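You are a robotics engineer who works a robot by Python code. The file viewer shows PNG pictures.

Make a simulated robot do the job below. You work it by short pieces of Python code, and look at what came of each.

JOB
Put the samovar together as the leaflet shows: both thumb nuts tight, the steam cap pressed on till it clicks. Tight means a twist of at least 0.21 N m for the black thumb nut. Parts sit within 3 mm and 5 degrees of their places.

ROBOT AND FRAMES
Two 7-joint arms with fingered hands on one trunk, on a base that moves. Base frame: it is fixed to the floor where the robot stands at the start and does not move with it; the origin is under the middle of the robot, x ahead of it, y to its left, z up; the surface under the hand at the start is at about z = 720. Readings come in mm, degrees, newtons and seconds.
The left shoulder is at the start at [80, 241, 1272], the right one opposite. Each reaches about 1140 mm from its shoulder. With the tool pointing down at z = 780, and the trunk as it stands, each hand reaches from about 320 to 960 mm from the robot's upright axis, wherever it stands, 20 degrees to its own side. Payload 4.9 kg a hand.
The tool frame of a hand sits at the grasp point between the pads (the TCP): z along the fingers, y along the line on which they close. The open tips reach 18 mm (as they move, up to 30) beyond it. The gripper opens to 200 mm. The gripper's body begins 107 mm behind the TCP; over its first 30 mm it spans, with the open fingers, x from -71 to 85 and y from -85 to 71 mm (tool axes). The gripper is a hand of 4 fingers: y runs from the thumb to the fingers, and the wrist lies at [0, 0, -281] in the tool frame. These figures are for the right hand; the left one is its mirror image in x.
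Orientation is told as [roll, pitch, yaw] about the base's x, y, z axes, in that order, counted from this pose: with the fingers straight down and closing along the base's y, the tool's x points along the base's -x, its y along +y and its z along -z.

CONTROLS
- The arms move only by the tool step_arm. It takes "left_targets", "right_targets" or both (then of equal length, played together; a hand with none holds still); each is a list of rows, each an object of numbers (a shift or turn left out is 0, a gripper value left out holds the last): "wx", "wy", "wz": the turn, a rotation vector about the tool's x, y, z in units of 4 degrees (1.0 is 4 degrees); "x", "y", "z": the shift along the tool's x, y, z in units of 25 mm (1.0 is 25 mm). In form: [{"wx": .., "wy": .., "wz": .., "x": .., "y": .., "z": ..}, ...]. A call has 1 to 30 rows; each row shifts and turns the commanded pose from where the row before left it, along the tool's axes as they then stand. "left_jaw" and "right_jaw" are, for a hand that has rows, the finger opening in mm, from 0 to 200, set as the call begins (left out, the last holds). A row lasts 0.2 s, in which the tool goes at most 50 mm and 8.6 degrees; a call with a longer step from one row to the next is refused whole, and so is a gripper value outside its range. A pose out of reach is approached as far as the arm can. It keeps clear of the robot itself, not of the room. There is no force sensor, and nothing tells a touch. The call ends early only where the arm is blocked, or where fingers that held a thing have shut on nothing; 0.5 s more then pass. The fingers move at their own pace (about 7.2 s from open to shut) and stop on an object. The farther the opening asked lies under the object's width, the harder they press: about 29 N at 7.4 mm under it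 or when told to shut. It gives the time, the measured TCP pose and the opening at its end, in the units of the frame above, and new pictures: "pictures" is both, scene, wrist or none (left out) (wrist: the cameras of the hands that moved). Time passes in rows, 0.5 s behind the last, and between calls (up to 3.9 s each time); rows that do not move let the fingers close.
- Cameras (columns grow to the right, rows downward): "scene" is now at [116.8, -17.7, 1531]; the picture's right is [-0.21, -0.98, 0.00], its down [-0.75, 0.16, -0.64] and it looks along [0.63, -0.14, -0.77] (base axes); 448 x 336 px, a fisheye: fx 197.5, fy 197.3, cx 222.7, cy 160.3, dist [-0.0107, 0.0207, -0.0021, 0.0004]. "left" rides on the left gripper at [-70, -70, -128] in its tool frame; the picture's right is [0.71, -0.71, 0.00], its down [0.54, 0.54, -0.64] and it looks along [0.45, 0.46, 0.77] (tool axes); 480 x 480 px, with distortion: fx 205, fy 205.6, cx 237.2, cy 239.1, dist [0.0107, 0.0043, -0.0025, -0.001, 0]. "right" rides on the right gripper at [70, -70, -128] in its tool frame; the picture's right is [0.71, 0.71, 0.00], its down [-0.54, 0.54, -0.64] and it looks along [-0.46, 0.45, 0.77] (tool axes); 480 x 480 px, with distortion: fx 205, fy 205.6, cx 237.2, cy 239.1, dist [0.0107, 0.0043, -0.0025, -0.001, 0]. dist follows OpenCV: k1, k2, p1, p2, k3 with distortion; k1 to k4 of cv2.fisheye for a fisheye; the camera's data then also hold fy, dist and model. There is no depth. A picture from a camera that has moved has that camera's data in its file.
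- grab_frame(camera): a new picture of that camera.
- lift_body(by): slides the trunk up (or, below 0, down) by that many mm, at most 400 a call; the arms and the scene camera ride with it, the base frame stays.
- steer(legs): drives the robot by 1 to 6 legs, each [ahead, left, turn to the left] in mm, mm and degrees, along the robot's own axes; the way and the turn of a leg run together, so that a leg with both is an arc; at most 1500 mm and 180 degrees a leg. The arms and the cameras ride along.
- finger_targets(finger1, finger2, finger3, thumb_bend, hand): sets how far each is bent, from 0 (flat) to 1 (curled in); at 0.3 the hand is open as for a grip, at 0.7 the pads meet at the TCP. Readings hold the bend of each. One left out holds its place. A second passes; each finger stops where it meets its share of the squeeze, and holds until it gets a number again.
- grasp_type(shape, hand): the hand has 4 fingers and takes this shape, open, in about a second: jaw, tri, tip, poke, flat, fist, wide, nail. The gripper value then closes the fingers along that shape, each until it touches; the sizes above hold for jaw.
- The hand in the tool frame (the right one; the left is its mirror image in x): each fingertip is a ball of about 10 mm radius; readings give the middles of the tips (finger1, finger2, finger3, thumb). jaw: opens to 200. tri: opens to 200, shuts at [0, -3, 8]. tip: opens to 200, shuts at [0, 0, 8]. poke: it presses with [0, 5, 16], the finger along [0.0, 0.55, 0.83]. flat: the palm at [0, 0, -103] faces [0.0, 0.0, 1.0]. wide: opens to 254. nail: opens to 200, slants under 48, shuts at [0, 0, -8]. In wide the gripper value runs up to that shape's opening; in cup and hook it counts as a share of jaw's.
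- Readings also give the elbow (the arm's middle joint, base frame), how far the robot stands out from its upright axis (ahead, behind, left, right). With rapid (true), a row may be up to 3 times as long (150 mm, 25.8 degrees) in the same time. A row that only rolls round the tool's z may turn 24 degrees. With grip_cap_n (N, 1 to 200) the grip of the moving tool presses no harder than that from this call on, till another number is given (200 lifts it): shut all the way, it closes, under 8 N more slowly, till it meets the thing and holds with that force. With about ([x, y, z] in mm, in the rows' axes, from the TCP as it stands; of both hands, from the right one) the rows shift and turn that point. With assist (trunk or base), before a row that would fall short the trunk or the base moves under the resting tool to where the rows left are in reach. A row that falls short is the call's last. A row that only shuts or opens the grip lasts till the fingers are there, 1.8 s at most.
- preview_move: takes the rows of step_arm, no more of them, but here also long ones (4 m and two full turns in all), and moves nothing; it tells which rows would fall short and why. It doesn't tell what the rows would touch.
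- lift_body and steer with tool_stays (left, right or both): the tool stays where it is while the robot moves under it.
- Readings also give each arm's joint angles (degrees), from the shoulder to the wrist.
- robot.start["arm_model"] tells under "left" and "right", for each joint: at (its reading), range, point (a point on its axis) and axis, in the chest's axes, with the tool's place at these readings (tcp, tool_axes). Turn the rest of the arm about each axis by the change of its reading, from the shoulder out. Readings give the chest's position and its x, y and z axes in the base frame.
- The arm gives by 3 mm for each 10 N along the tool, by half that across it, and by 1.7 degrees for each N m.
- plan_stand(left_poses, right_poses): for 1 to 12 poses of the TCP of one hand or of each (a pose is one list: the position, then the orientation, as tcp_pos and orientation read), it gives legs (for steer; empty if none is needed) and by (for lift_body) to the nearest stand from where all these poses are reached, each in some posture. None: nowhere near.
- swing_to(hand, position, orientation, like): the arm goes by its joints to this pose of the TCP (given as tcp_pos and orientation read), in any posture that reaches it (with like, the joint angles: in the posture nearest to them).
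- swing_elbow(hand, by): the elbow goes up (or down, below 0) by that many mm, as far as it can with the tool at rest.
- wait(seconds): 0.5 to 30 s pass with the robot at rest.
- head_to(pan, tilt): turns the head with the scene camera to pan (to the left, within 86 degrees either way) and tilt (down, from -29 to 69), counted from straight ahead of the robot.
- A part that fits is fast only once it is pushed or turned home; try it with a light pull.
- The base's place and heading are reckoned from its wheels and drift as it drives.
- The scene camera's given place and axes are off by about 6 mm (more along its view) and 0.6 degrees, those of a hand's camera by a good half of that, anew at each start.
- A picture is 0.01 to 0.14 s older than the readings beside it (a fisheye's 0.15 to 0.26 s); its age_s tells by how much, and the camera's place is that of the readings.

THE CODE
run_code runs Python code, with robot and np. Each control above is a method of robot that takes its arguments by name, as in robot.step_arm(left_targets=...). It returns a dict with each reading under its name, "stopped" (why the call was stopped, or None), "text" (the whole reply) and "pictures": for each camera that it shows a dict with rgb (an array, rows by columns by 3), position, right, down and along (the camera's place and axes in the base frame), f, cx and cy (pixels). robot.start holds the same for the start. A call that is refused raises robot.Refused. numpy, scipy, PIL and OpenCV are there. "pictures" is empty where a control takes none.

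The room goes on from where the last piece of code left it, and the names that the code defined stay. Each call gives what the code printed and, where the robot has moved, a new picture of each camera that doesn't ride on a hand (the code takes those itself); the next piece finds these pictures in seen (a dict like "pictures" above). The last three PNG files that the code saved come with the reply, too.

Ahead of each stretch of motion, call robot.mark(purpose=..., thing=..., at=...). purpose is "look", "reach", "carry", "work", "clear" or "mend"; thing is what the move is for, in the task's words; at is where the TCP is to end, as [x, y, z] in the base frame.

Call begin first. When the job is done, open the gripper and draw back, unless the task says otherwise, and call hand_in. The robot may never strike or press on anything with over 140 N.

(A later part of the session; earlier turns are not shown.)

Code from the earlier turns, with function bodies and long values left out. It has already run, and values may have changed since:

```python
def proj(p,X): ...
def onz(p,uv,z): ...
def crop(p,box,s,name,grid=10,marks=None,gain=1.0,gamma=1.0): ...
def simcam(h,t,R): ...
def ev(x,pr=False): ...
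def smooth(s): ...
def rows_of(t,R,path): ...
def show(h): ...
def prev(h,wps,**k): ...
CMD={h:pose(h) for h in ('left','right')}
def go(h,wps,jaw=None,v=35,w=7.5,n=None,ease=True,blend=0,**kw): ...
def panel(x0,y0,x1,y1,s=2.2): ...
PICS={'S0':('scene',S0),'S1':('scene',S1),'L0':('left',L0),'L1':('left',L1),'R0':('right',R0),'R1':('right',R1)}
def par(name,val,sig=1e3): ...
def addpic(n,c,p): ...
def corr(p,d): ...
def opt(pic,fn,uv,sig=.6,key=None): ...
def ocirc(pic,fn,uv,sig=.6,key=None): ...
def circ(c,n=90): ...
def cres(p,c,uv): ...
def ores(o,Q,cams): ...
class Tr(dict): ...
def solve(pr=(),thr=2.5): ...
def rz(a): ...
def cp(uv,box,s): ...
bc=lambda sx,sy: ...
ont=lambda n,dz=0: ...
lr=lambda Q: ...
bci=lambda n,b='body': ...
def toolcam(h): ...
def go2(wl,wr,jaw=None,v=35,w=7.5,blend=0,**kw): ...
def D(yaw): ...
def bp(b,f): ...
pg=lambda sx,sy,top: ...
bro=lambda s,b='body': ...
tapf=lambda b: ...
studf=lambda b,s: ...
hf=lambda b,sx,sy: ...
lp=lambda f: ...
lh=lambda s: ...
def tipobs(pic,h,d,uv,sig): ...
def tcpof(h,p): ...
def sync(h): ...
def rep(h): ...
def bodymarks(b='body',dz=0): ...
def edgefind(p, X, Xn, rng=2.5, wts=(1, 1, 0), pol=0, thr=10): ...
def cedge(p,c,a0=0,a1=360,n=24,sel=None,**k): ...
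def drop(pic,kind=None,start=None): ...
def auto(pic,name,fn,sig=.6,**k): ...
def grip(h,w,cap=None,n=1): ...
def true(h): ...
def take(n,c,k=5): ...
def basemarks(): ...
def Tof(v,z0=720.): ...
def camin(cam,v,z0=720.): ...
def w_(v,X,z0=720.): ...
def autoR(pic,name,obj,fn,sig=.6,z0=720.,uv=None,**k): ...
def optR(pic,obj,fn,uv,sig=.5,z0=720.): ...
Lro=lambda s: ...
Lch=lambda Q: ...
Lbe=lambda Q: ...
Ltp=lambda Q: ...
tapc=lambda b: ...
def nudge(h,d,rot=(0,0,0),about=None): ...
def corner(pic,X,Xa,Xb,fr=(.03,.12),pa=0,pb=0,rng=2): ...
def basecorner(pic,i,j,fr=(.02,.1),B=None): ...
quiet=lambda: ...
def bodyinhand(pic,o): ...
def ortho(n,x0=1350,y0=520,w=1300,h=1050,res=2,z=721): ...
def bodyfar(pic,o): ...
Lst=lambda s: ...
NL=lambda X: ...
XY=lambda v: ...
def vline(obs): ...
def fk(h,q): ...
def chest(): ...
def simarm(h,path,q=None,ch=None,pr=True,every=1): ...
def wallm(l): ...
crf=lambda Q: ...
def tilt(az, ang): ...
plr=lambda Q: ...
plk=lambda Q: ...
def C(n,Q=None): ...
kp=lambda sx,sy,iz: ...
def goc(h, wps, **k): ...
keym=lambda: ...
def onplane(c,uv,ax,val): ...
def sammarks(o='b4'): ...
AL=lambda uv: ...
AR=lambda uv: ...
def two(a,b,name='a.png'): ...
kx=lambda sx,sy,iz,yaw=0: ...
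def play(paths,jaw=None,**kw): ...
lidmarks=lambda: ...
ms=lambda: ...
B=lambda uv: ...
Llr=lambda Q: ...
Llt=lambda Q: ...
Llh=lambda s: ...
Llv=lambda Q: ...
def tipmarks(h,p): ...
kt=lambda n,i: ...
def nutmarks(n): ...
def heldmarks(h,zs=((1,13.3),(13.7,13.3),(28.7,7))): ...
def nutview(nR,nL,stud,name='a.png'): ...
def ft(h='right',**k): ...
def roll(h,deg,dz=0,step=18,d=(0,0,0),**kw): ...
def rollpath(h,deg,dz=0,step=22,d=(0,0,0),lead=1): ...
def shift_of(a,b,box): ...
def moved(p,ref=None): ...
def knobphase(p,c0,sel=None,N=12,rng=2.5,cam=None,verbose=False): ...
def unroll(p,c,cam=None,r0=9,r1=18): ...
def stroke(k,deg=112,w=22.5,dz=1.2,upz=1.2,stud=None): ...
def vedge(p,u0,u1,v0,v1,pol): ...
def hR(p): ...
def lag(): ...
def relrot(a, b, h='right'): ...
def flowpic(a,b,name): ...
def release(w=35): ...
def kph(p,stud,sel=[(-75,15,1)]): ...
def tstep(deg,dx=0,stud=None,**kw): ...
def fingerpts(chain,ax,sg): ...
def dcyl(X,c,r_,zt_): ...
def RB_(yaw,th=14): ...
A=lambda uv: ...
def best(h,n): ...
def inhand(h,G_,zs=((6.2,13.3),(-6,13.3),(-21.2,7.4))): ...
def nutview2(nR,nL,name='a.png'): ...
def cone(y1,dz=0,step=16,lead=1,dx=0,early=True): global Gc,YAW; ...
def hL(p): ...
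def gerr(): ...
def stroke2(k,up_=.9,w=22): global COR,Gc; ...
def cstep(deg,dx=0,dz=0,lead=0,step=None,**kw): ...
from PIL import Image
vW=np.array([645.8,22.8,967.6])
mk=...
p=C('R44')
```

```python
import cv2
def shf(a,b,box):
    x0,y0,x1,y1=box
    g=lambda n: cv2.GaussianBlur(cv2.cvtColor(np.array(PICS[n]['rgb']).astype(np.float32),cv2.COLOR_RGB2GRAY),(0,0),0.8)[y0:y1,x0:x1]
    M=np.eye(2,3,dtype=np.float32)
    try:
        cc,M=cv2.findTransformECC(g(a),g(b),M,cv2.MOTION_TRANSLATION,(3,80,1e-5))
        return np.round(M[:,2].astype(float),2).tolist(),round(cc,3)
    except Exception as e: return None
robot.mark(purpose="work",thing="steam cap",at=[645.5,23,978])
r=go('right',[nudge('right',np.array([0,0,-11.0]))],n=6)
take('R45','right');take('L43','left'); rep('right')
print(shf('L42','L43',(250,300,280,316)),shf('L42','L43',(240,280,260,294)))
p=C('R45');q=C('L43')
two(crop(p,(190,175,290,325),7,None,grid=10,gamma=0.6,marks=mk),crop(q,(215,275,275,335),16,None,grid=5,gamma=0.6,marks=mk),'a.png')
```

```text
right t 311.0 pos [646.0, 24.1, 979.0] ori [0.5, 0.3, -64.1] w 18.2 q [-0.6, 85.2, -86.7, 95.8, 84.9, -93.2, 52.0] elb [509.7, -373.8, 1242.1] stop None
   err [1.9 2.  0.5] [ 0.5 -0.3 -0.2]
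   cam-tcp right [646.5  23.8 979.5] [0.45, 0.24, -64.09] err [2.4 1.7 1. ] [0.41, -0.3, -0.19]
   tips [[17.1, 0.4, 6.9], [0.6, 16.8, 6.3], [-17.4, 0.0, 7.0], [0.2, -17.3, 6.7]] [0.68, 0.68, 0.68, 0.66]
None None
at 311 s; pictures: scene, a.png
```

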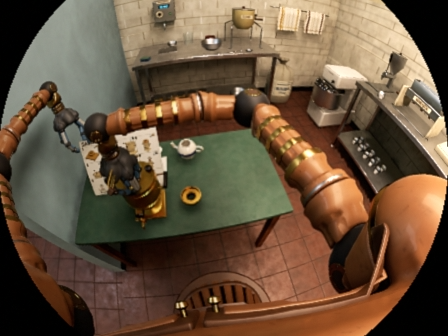

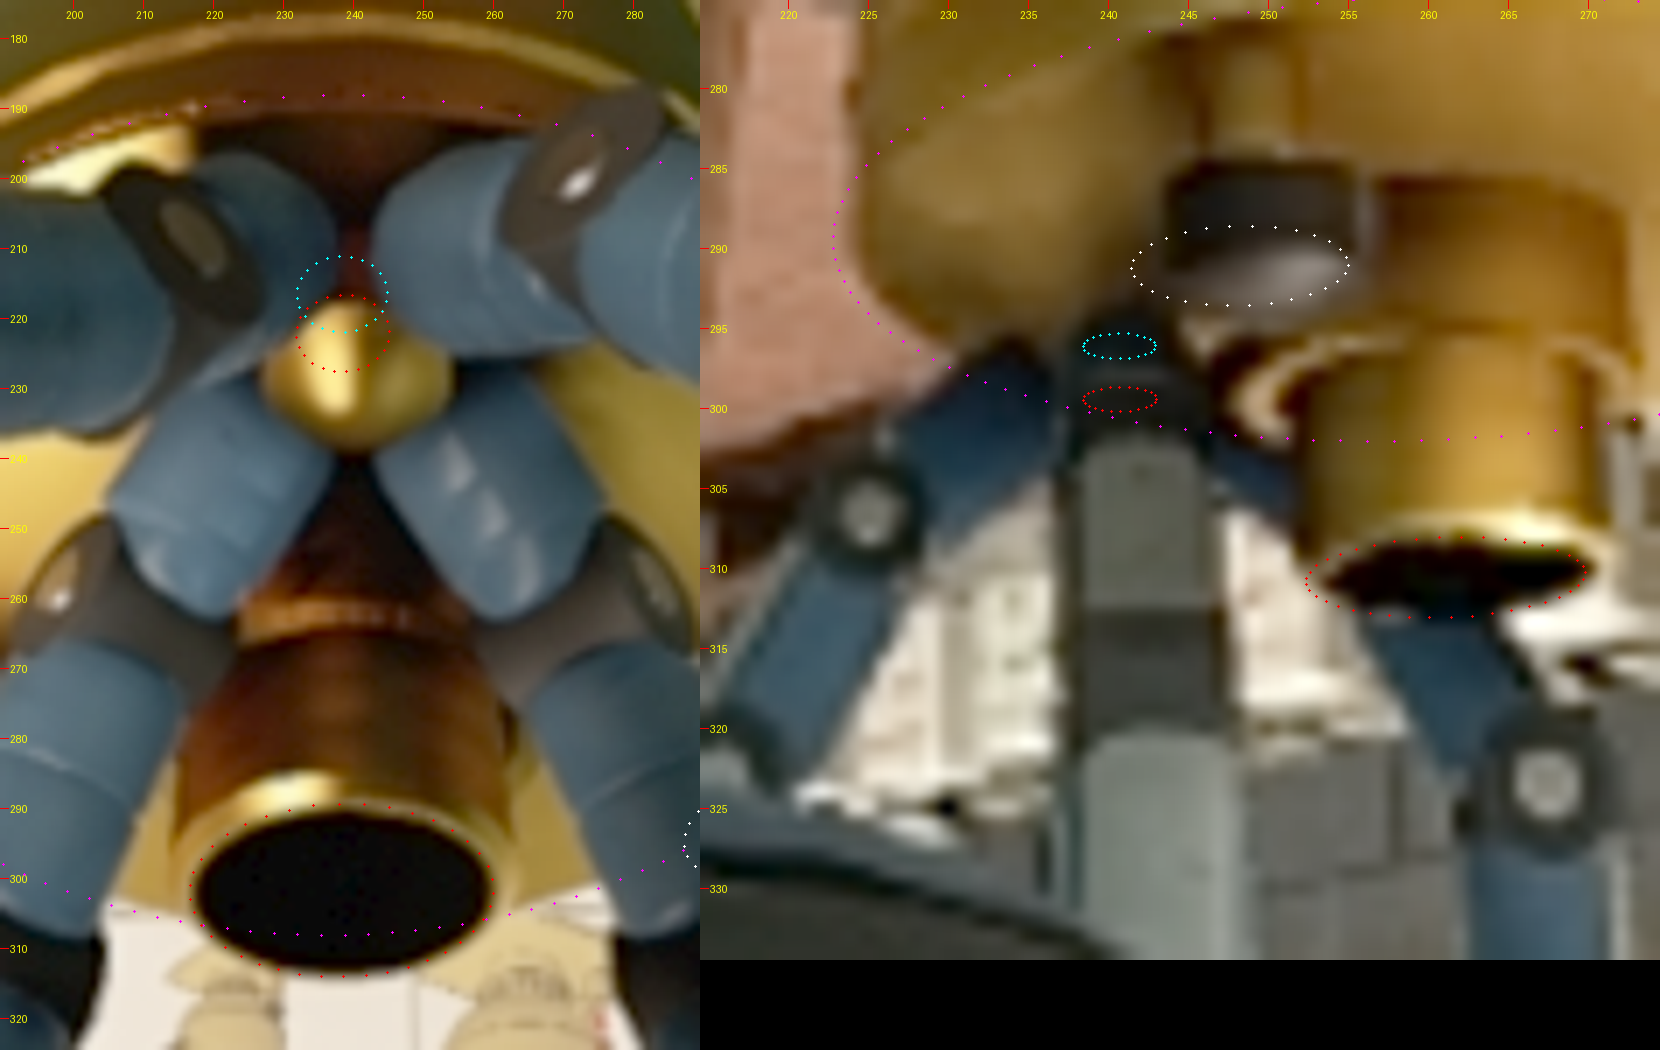

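```python
r=go('right',[nudge('right',np.array([-0.6,-0.6,-5.0]))],n=4)
take('R46','right');take('L44','left'); rep('right')
print(type(PICS['L44']), PICS['L44'].keys() if isinstance(PICS['L44'],dict) else len(PICS['L44']))
def shf(a,b,box):
    x0,y0,x1,y1=box
    g=lambda n: np.ascontiguousarray(cv2.GaussianBlur(np.array(C(n)['rgb']).astype(np.float32).mean(2),(0,0),0.8)[y0:y1,x0:x1])
    M=np.eye(2,3,dtype=np.float32)
    try:
        cc,M=cv2.findTransformECC(g(a),g(b),M,cv2.MOTION_TRANSLATION,(3,80,1e-5))
        return np.round(M[:,2].astype(float),2).tolist(),round(cc,3)
    except Exception as e: return str(e)[-60:]
print('L samovar',shf('L42','L43',(256,290,280,312)),shf('L42','L44',(256,290,280,312)))
print('cap in hand',shf('R44','R45',(226,215,254,240)),shf('R44','R46',(226,215,254,240)))
print('chimney',shf('R45','R46',(215,280,265,318)))
p=C('R46');q=C('L44')
two(crop(p,(190,175,290,325),7,None,grid=10,gamma=0.6,marks=mk),crop(q,(215,275,275,335),16,None,grid=5,gamma=0.6,marks=mk),'a.png')
```

```text
right t 311.9 pos [646.2, 23.8, 978.9] ori [0.3, 0.1, -63.9] w 18.6 q [-0.7, 85.1, -86.7, 95.5, 84.9, -93.3, 51.7] elb [508.0, -370.4, 1238.7] stop None
   err [2.7 2.3 5.4] [ 0.2 -0.2 -0. ]
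   cam-tcp right [646.5  23.5 978.8] [0.33, 0.1, -63.92] err [3.  2.  5.3] [0.23, -0.25, -0.02]
   tips [[17.1, 0.4, 6.9], [1.0, 17.7, 7.4], [-17.4, 0.0, 7.0], [0.5, -16.2, 7.8]] [0.68, 0.67, 0.68, 0.66]
<class 'tuple'> 2
L samovar ([0.04, -0.05], 0.993) ([0.03, -0.08], 0.992)
cap in hand ([0.25, -0.02], 0.994) ([0.68, 0.06], 0.996)
chimney ([-0.09, 1.01], 0.998)
at 312 s; pictures: scene, a.png
```

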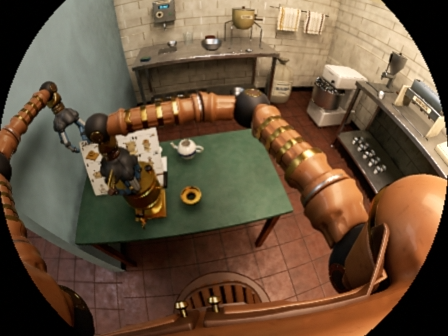

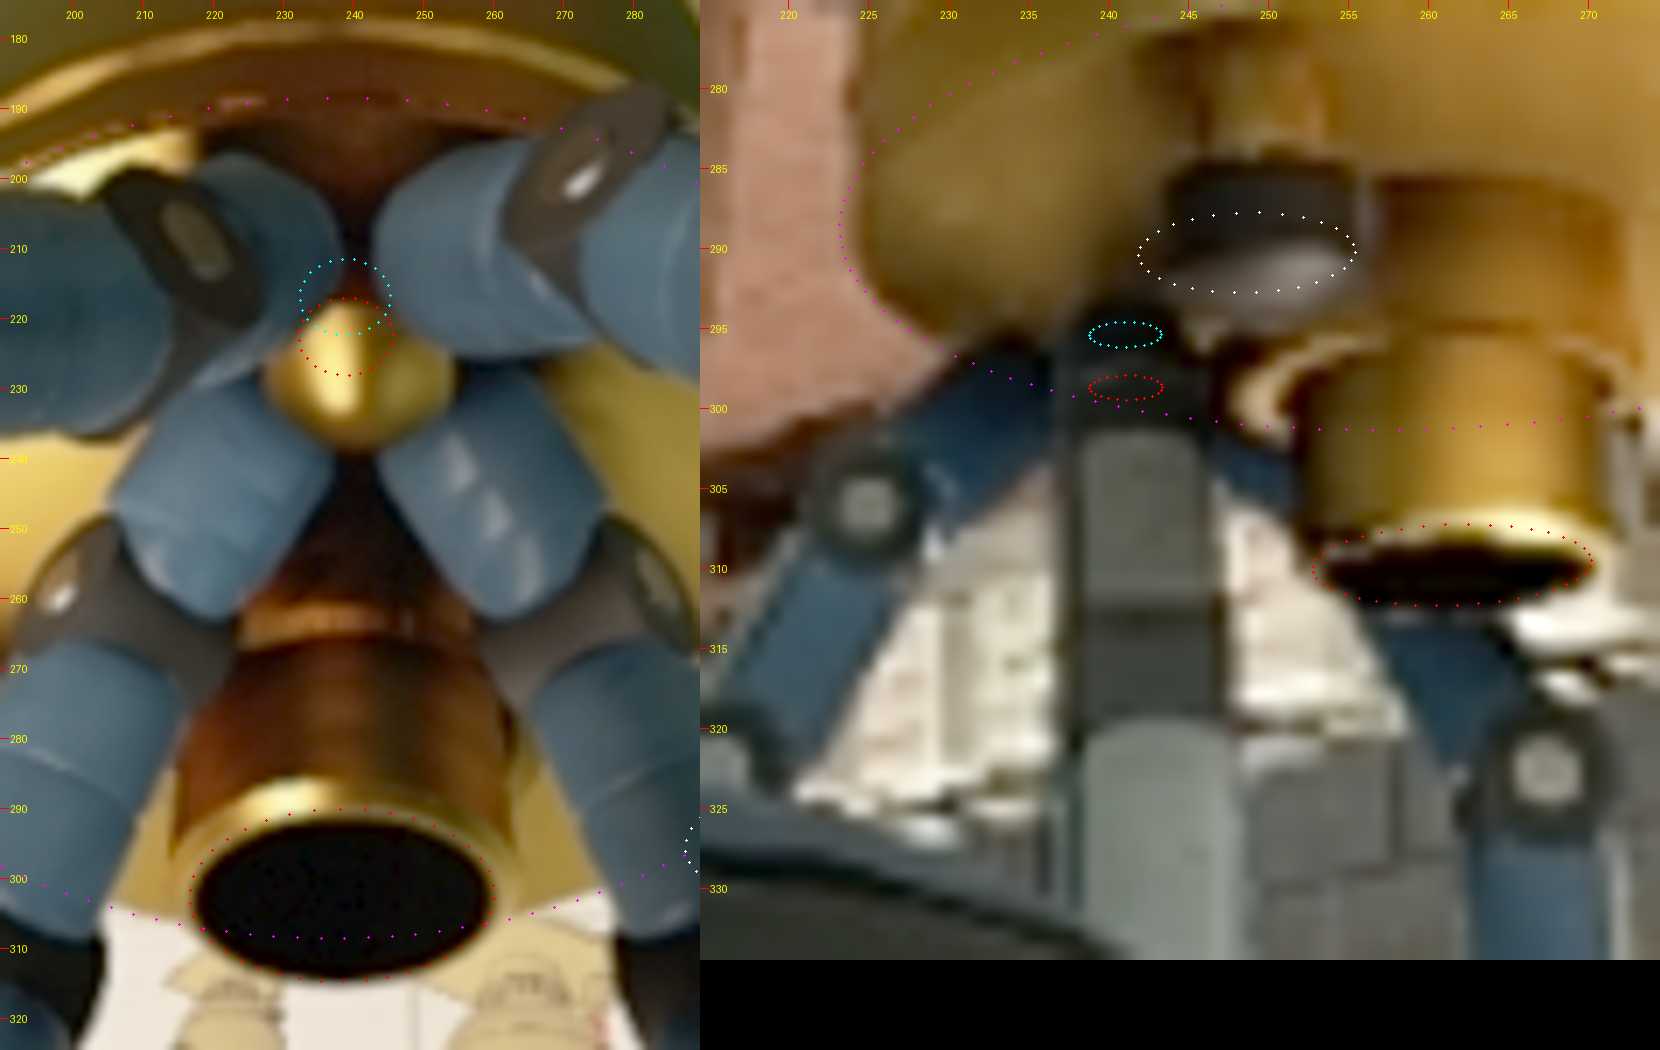

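```python
robot.mark(purpose="work",thing="steam cap",at=[645.5,23,984])
r=go('right',[nudge('right',np.array([1.2,0.9,5.5]))],n=2)
r=go('right',[nudge('right',np.array([0,0,0.01])),nudge('right',np.array([0,0,5.5]))],n=5,jaw=0,grip_cap_n=2)
take('R47','right');take('L45','left'); rep('right')
print('L samovar',shf('L42','L45',(256,290,280,312)))
print('cap in hand',shf('R46','R47',(226,212,254,240)))
print('chimney',shf('R46','R47',(215,280,265,318)))
p=C('R47');q=C('L45')
two(crop(p,(190,175,290,325),7,None,grid=10,gamma=0.6,marks=mk),crop(q,(215,275,275,335),16,None,grid=5,gamma=0.6,marks=mk),'a.png')
```

```text
right t 312.5 pos [646.4, 23.9, 979.0] ori [0.0, -0.1, -64.0] w 18.6 q [-0.9, 85.1, -86.6, 95.3, 85.1, -93.6, 51.6] elb [510.7, -370.1, 1238.0] stop None
   err [1.7 1.5 0. ] [-0.1 -0.  -0.1]
right t 314.0 pos [646.1, 22.9, 982.1] ori [0.1, -0.2, -64.0] w 18.5 q [-0.9, 85.3, -86.4, 95.5, 85.2, -93.9, 51.9] elb [512.0, -371.6, 1238.4] stop None
   err [ 1.4  0.5 -2.4] [-0.1 -0.2 -0.1]
   cam-tcp right [646.1  22.7 981.9] [0.08, -0.14, -63.99] err [ 1.4  0.3 -2.6] [-0.09, -0.13, -0.09]
   tips [[18.6, -0.7, 8.9], [-0.3, 19.2, 8.3], [-18.4, -1.1, 8.8], [-0.6, -18.3, 8.0]] [0.66, 0.66, 0.67, 0.66]
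L samovar ([-0.01, -0.06], 0.997)
cap in hand ([0.43, -3.0], 0.987)
chimney ([0.58, -3.68], 0.994)
at 314 s; pictures: scene, a.png
```

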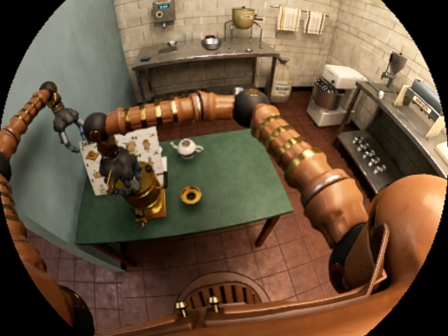

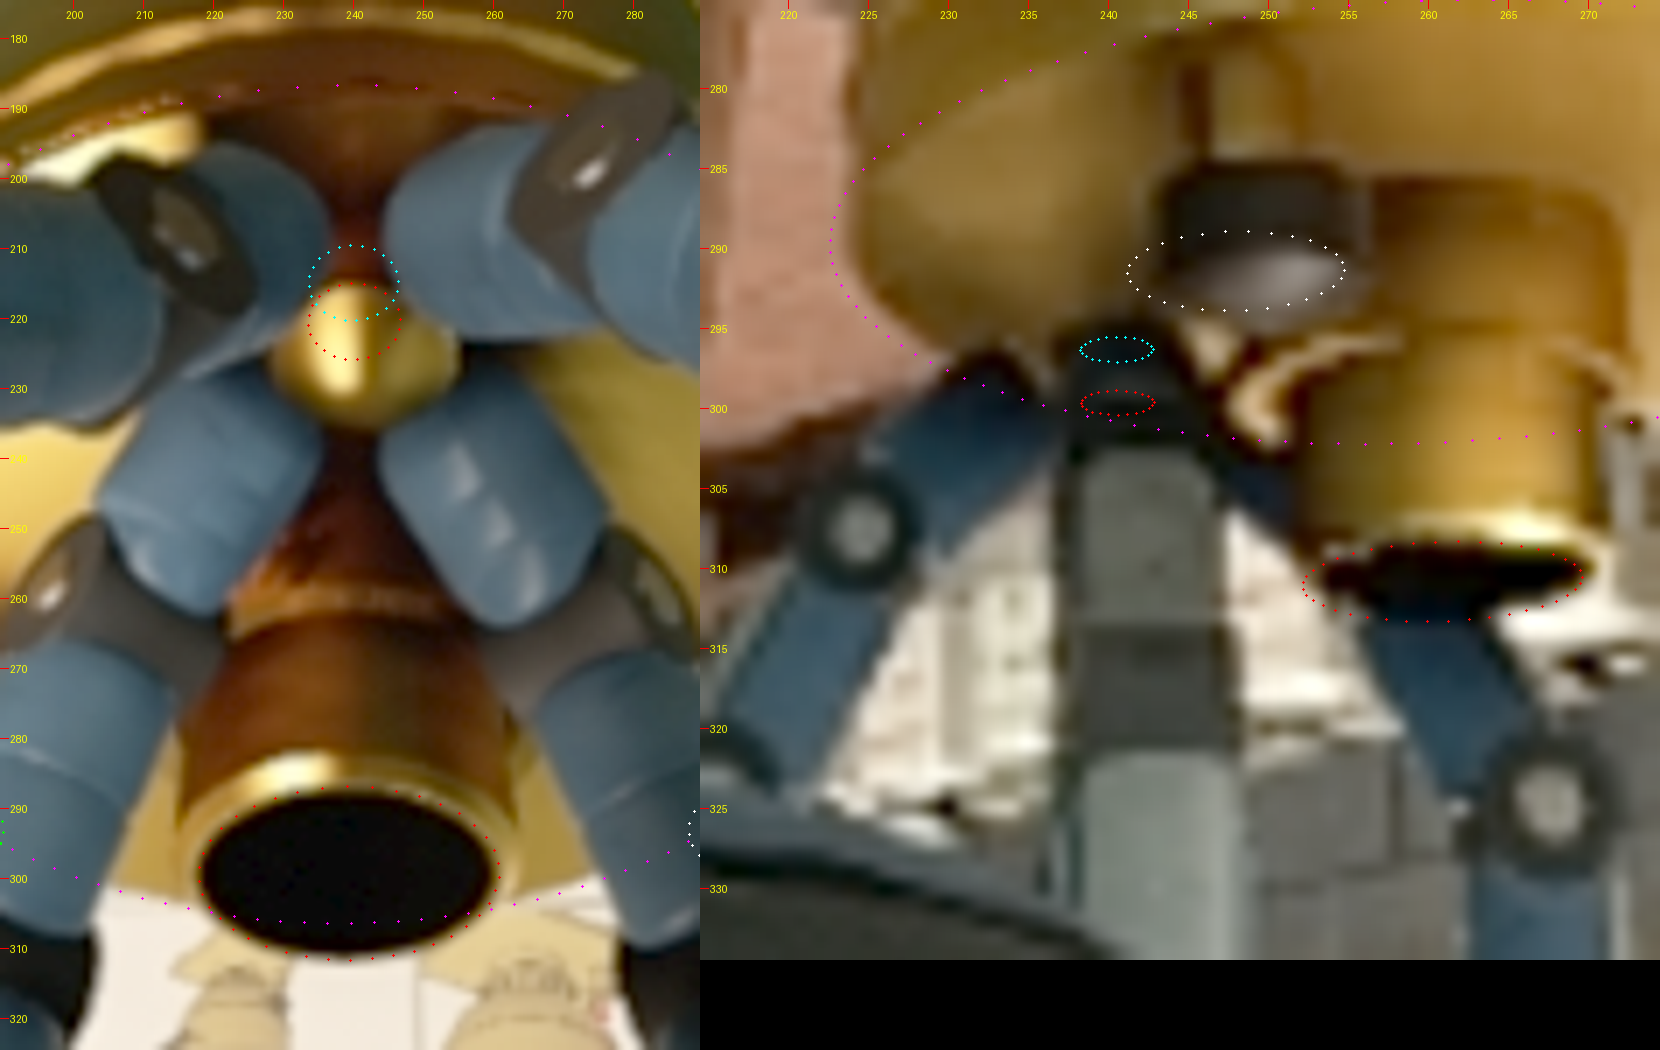

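```python
r=go('right',[nudge('right',np.array([0,0,4.0]))],n=3)
take('R48','right');take('L46','left'); rep('right')
print('L samovar',shf('L42','L46',(256,290,280,312)))
print('cap in hand',shf('R47','R48',(226,210,254,238)))
print('chimney',shf('R47','R48',(215,276,265,316)))
p=C('R48');q=C('L46')
mk2=mk+[circ([vW[0],vW[1],959.4+15.3,11.2],24)]
two(crop(p,(190,175,290,325),7,None,grid=10,gamma=0.6,marks=mk2),crop(C('R46'),(190,175,290,325),7,None,grid=10,gamma=0.6,marks=mk2),'a.png')
```

```text
right t 315.1 pos [646.2, 24.5, 985.8] ori [0.2, -0.1, -64.2] w 17.9 q [-0.9, 86.6, -86.6, 95.5, 86.4, -93.5, 52.0] elb [509.8, -373.1, 1248.3] stop None
   err [ 1.5  2.1 -2.7] [-0.  -0.2 -0.3]
   cam-tcp right [646.3  23.9 986.6] [0.19, -0.08, -64.13] err [ 1.6  1.5 -1.9] [0.01, -0.2, -0.23]
   tips [[18.4, -0.7, 8.3], [1.4, 19.0, 7.9], [-18.0, 0.0, 7.9], [-0.6, -18.3, 8.0]] [0.66, 0.67, 0.67, 0.66]
L samovar ([0.16, 0.12], 0.985)
cap in hand ([-0.19, -3.79], 0.971)
chimney ([-0.46, -5.31], 0.983)
at 315 s; pictures: scene, a.png
```

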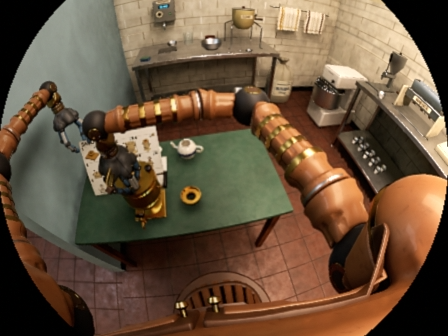

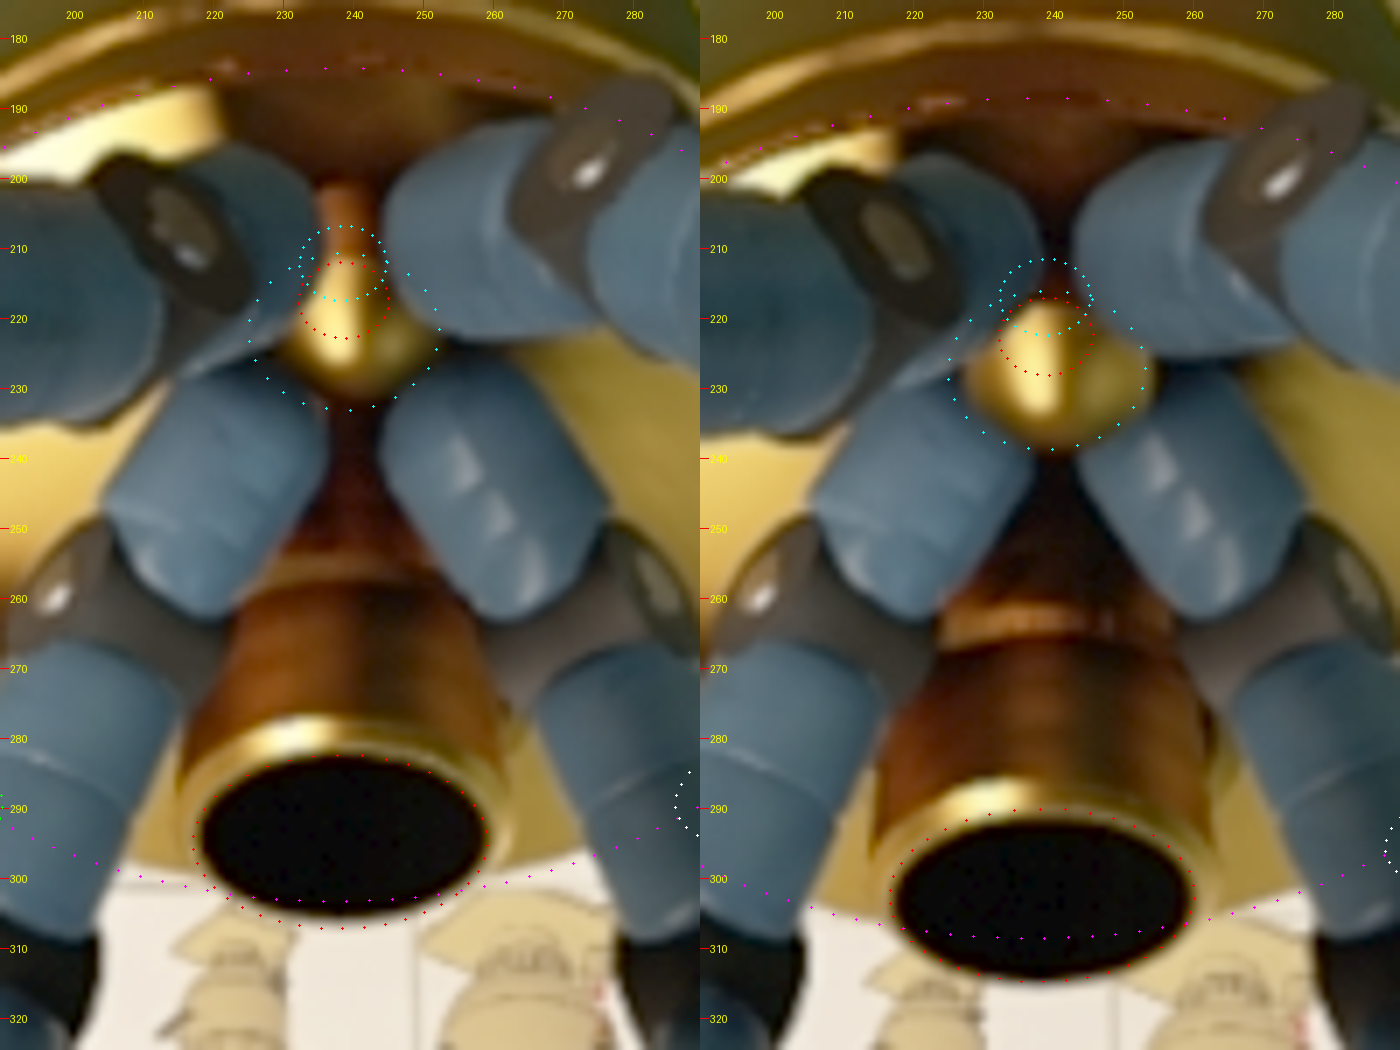

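```python
cc_=np.array([636.9,-187.6])
def crm(c,z0=719.6): return [circ([*c,z0+45.2,45.8],60),circ([*c,z0+33,45.8],60),circ([*c,z0,26],40)]
ims=[]
for n in ['R21','R23','R32','R30','R42','R38']:
    c=C(n); uv=proj(c,np.vstack(crm(cc_)))
    m=(uv.min(0)+uv.max(0))/2; h=int((uv.max(0)-uv.min(0)).max()/2+8)
    x0=int(max(m[0]-h,0));y0=int(max(m[1]-h,0))
    s=max(1,int(620/(2*h)))
    ims.append(crop(c,(x0,y0,x0+2*h,y0+2*h),s,None,grid=10,gamma=0.6,marks=crm(cc_)))
W=Image.new('RGB',(620*3,620*2))
for i,im in enumerate(ims): W.paste(im,(620*(i%3),620*(i//3)))
W.save('a.png')
```

```text
at 315 s; pictures: a.png
```

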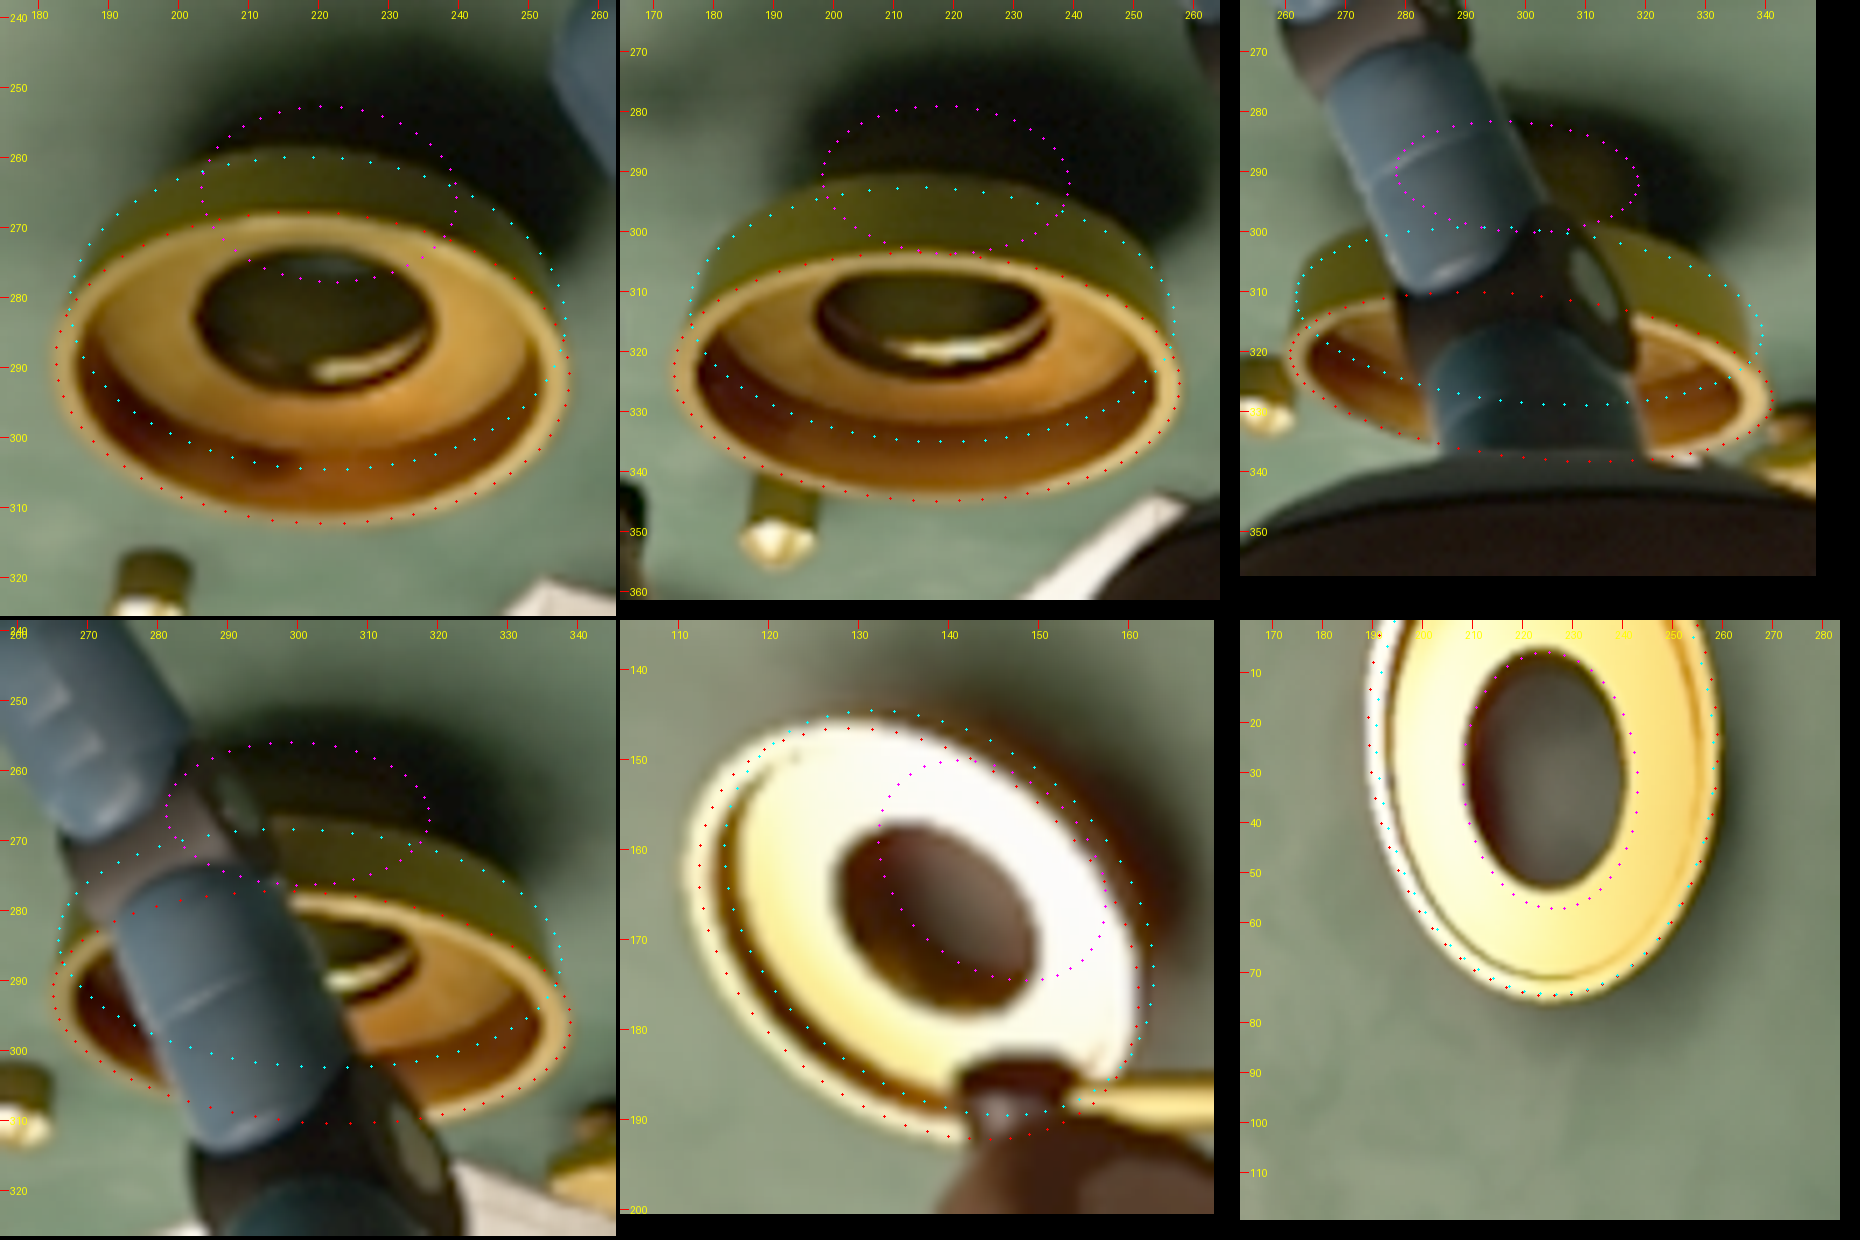

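```python
robot.mark(purpose="clear",thing="steam cap",at=[640,22,1040])
sync('right')
t0=CMD['right'][0]
r=go('right',[(t0+np.array([0,0,15]),None),(t0+np.array([-5,1,55]),None)],jaw=112,v=20,grip_cap_n=15)
take('R49','right');take('L47','left')
robot.mark(purpose="reach",thing="crown",at=[636.9,-187.6,765])
print(NL(np.array([636.9,-187.6,765])))
wps=[(XY((615,60,1040)),D(-63.7)),(XY((655,-5,920)),D(-63.7)),(XY((663,20,815)),D(-63.7))]
r=go('right',wps,v=34,blend=50)
take('R50','right');take('L48','left');take('S14','scene'); rep('right')
p=C('R49');q=C('L48')
mk2=[circ([vW[0],vW[1],959.4+15.3,11.2],24),circ([vW[0],vW[1],959.4,9.6],24),np.array([[vW[0],vW[1],959.4+21.6]])]
two(crop(p,(210,160,270,220),16,None,grid=10,gamma=0.7,marks=mk2),crop(q,(215,275,275,335),16,None,grid=10,gamma=0.7,marks=mk2),'a.png')
two(crop(C('R50'),(0,0,480,480),2,None,marks=crm(cc_)),crop(C('S14'),(100,100,260,260),6,None),'b.png')
```

```text
right t 316.5 pos [641.6, 22.1, 1041.7] ori [0.1, -0.1, -64.1] w 106.2 q [-1.1, 89.3, -82.6, 95.9, 89.6, -97.4, 52.8] elb [514.7, -372.5, 1271.4] stop None
   err [ 0.3 -2.8  0.1] [-0.1  0.1  0. ]
[663.4  26.5 765. ]
right t 319.9 pos [634.7, -194.1, 814.7] ori [-0.3, 0.1, -63.5] w 111.8 q [25.3, 74.7, -99.8, 105.0, 72.6, -84.8, 37.1] elb [411.6, -547.1, 1145.7] stop None
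   err [ 0.3 -0.5 -0.3] [-0.   0.3  0.2]
   cam-tcp right [ 635.  -194.9  814.5] [-0.29, 0.12, -63.51] err [ 0.6 -1.3 -0.5] [-0.02, 0.31, 0.19]
   tips [[65.4, 0.3, 7.7], [0.2, 65.2, 8.1], [-66.7, -0.6, 8.2], [0.8, -65.6, 7.8]] [0.48, 0.48, 0.48, 0.48]
at 320 s; pictures: scene, a.png, b.png
```

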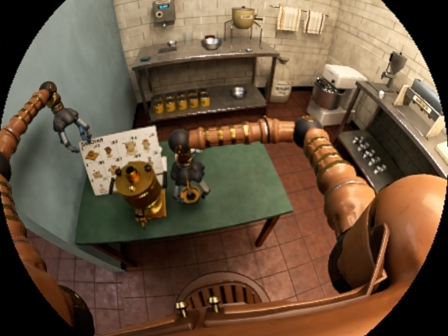

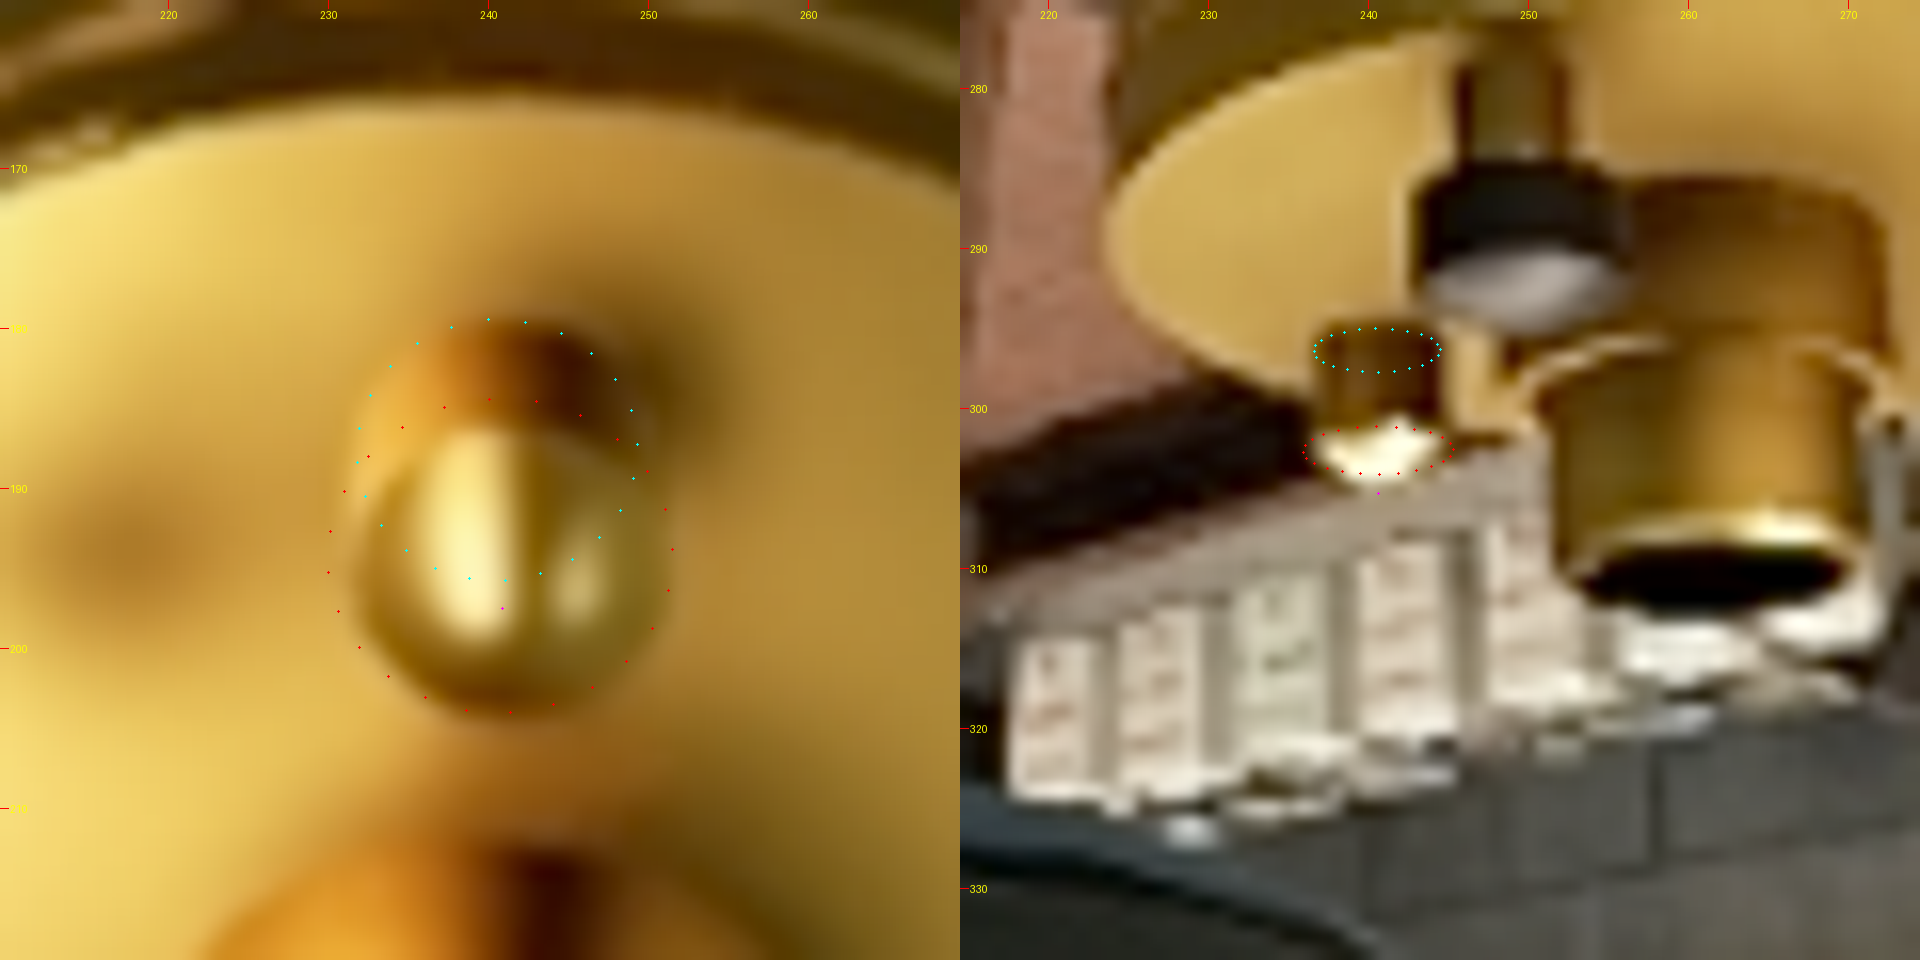

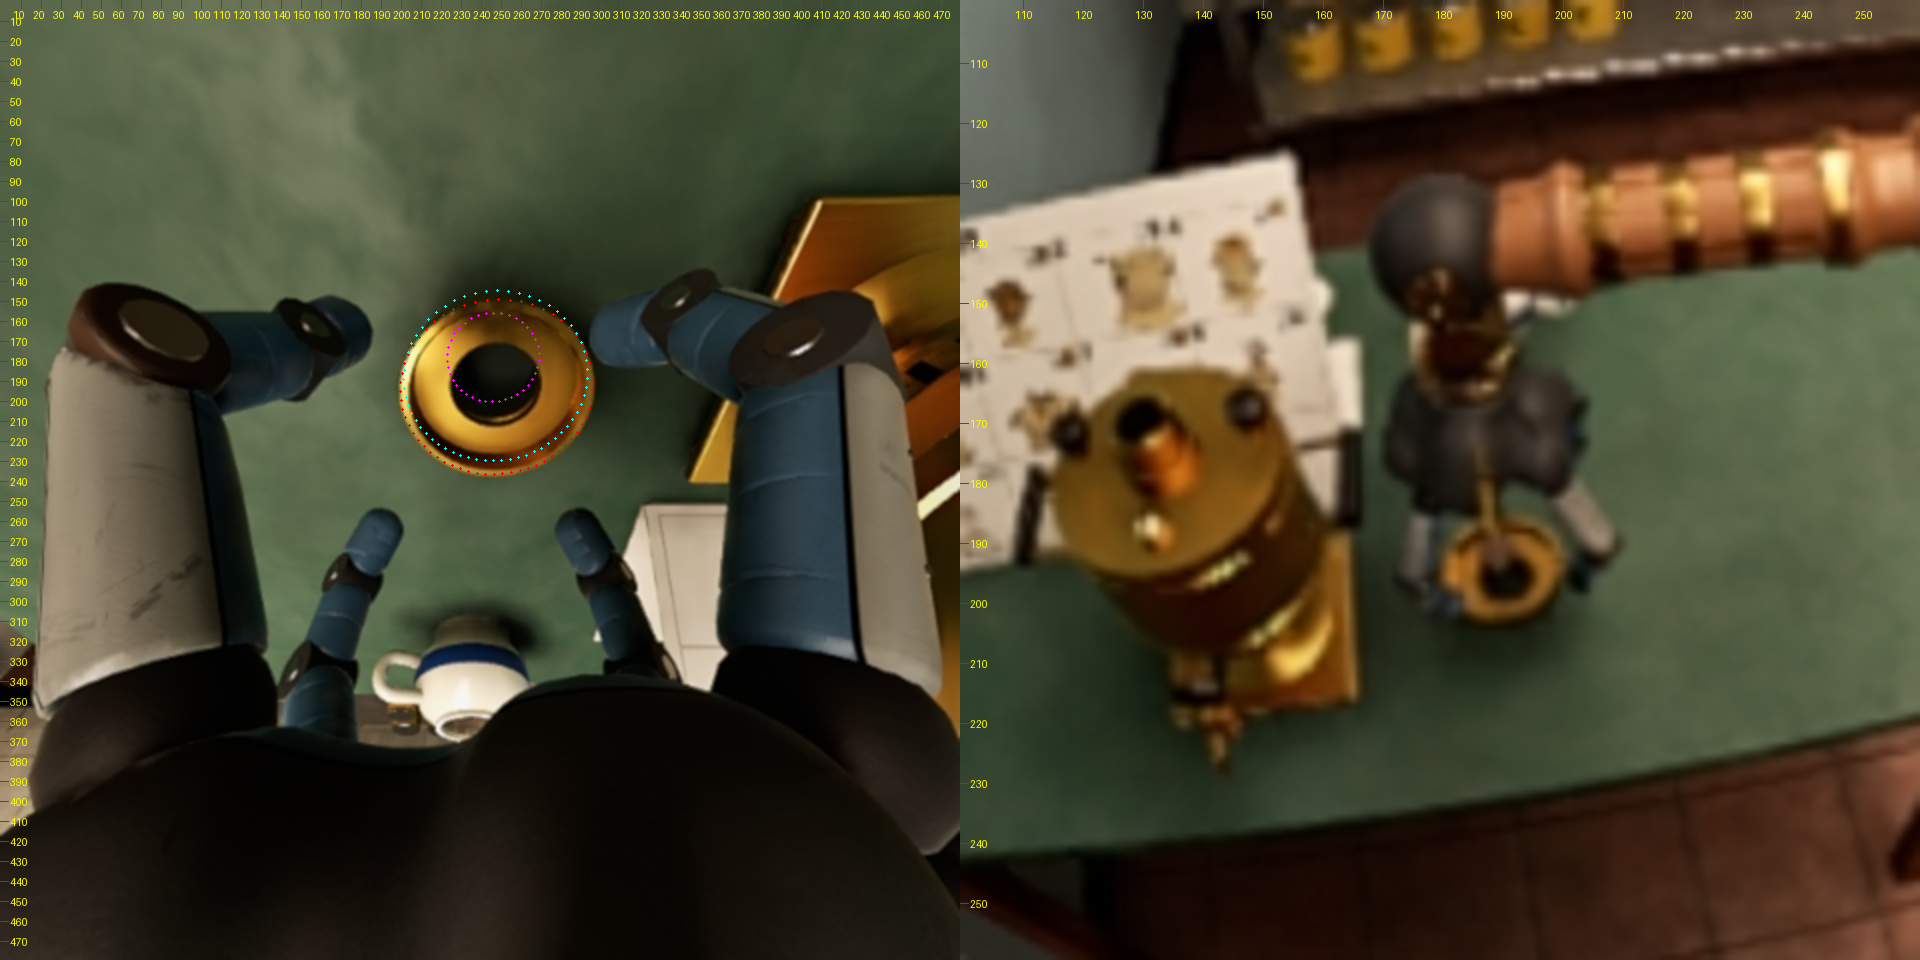

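```python
s=C('S14')
print('handle outer',NL(onz(s,(166.4,180),915)),'inner',NL(onz(s,(162,180),915)))
print('palm left',NL(onz(s,(169.8,174),945)),'right',NL(onz(s,(204.2,172),945)), NL(true('right')[0]))
print(NL(np.array(s['position'])))
```

```text
handle outer [653.6 103.9 915. ] inner [657.  121.8 915. ]
palm left [656.9  83.6 945. ] right [639.5 -47.5 945. ] [664.   18.9 814.5]
[ 190.7  -14.8 1538.6]
at 320 s; pictures: none, as the robot has not moved
```

```python
r=goc('right',[(np.array([636.7,-188.3,795]),D(-63.7)),(np.array([636.8,-188.0,765.8]),D(-63.7))],v=18)
take('R51','right'); rep('right')
r=grip('right',0,15,n=2)
take('R52','right'); rep('right')
two(crop(C('R51'),(150,120,330,300),5,None,marks=crm(cc_),gamma=0.7),crop(C('R52'),(150,120,330,300),5,None,marks=crm(cc_),gamma=0.7),'a.png')
```

```text
right t 321.1 pos [636.9, -188.6, 766.6] ori [-0.2, 0.1, -63.5] w 111.8 q [24.2, 71.1, -102.3, 101.5, 68.8, -82.2, 36.1] elb [411.6, -531.4, 1120.6] stop None
   err [ 0.1 -0.6  0.8] [0.  0.2 0.2]
   cam-tcp right [ 637.6 -189.   766.5] [-0.22, 0.09, -63.53] err [ 0.8 -1.   0.7] [-0.01, 0.24, 0.17]
   tips [[65.4, 0.3, 7.7], [0.2, 65.2, 8.1], [-66.7, -0.6, 8.2], [0.8, -65.6, 7.8]] [0.48, 0.48, 0.48, 0.48]
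right t 322.9 pos [636.9, -188.8, 766.7] ori [-0.1, 0.1, -63.5] w 85.9 q [24.3, 71.1, -102.3, 101.6, 68.7, -82.2, 36.1] elb [411.1, -530.2, 1118.7] stop None
   cam-tcp right [ 637.5 -189.2  766.6] [-0.15, 0.08, -63.53] err [ 0.7 -1.2  0.8] [0.0, 0.17, 0.17]
   tips [[52.0, -1.0, 8.1], [-0.1, 52.8, 8.0], [-52.3, 0.0, 7.8], [0.7, -50.8, 8.0]] [0.53, 0.53, 0.53, 0.53]
at 323 s; pictures: scene, a.png
```

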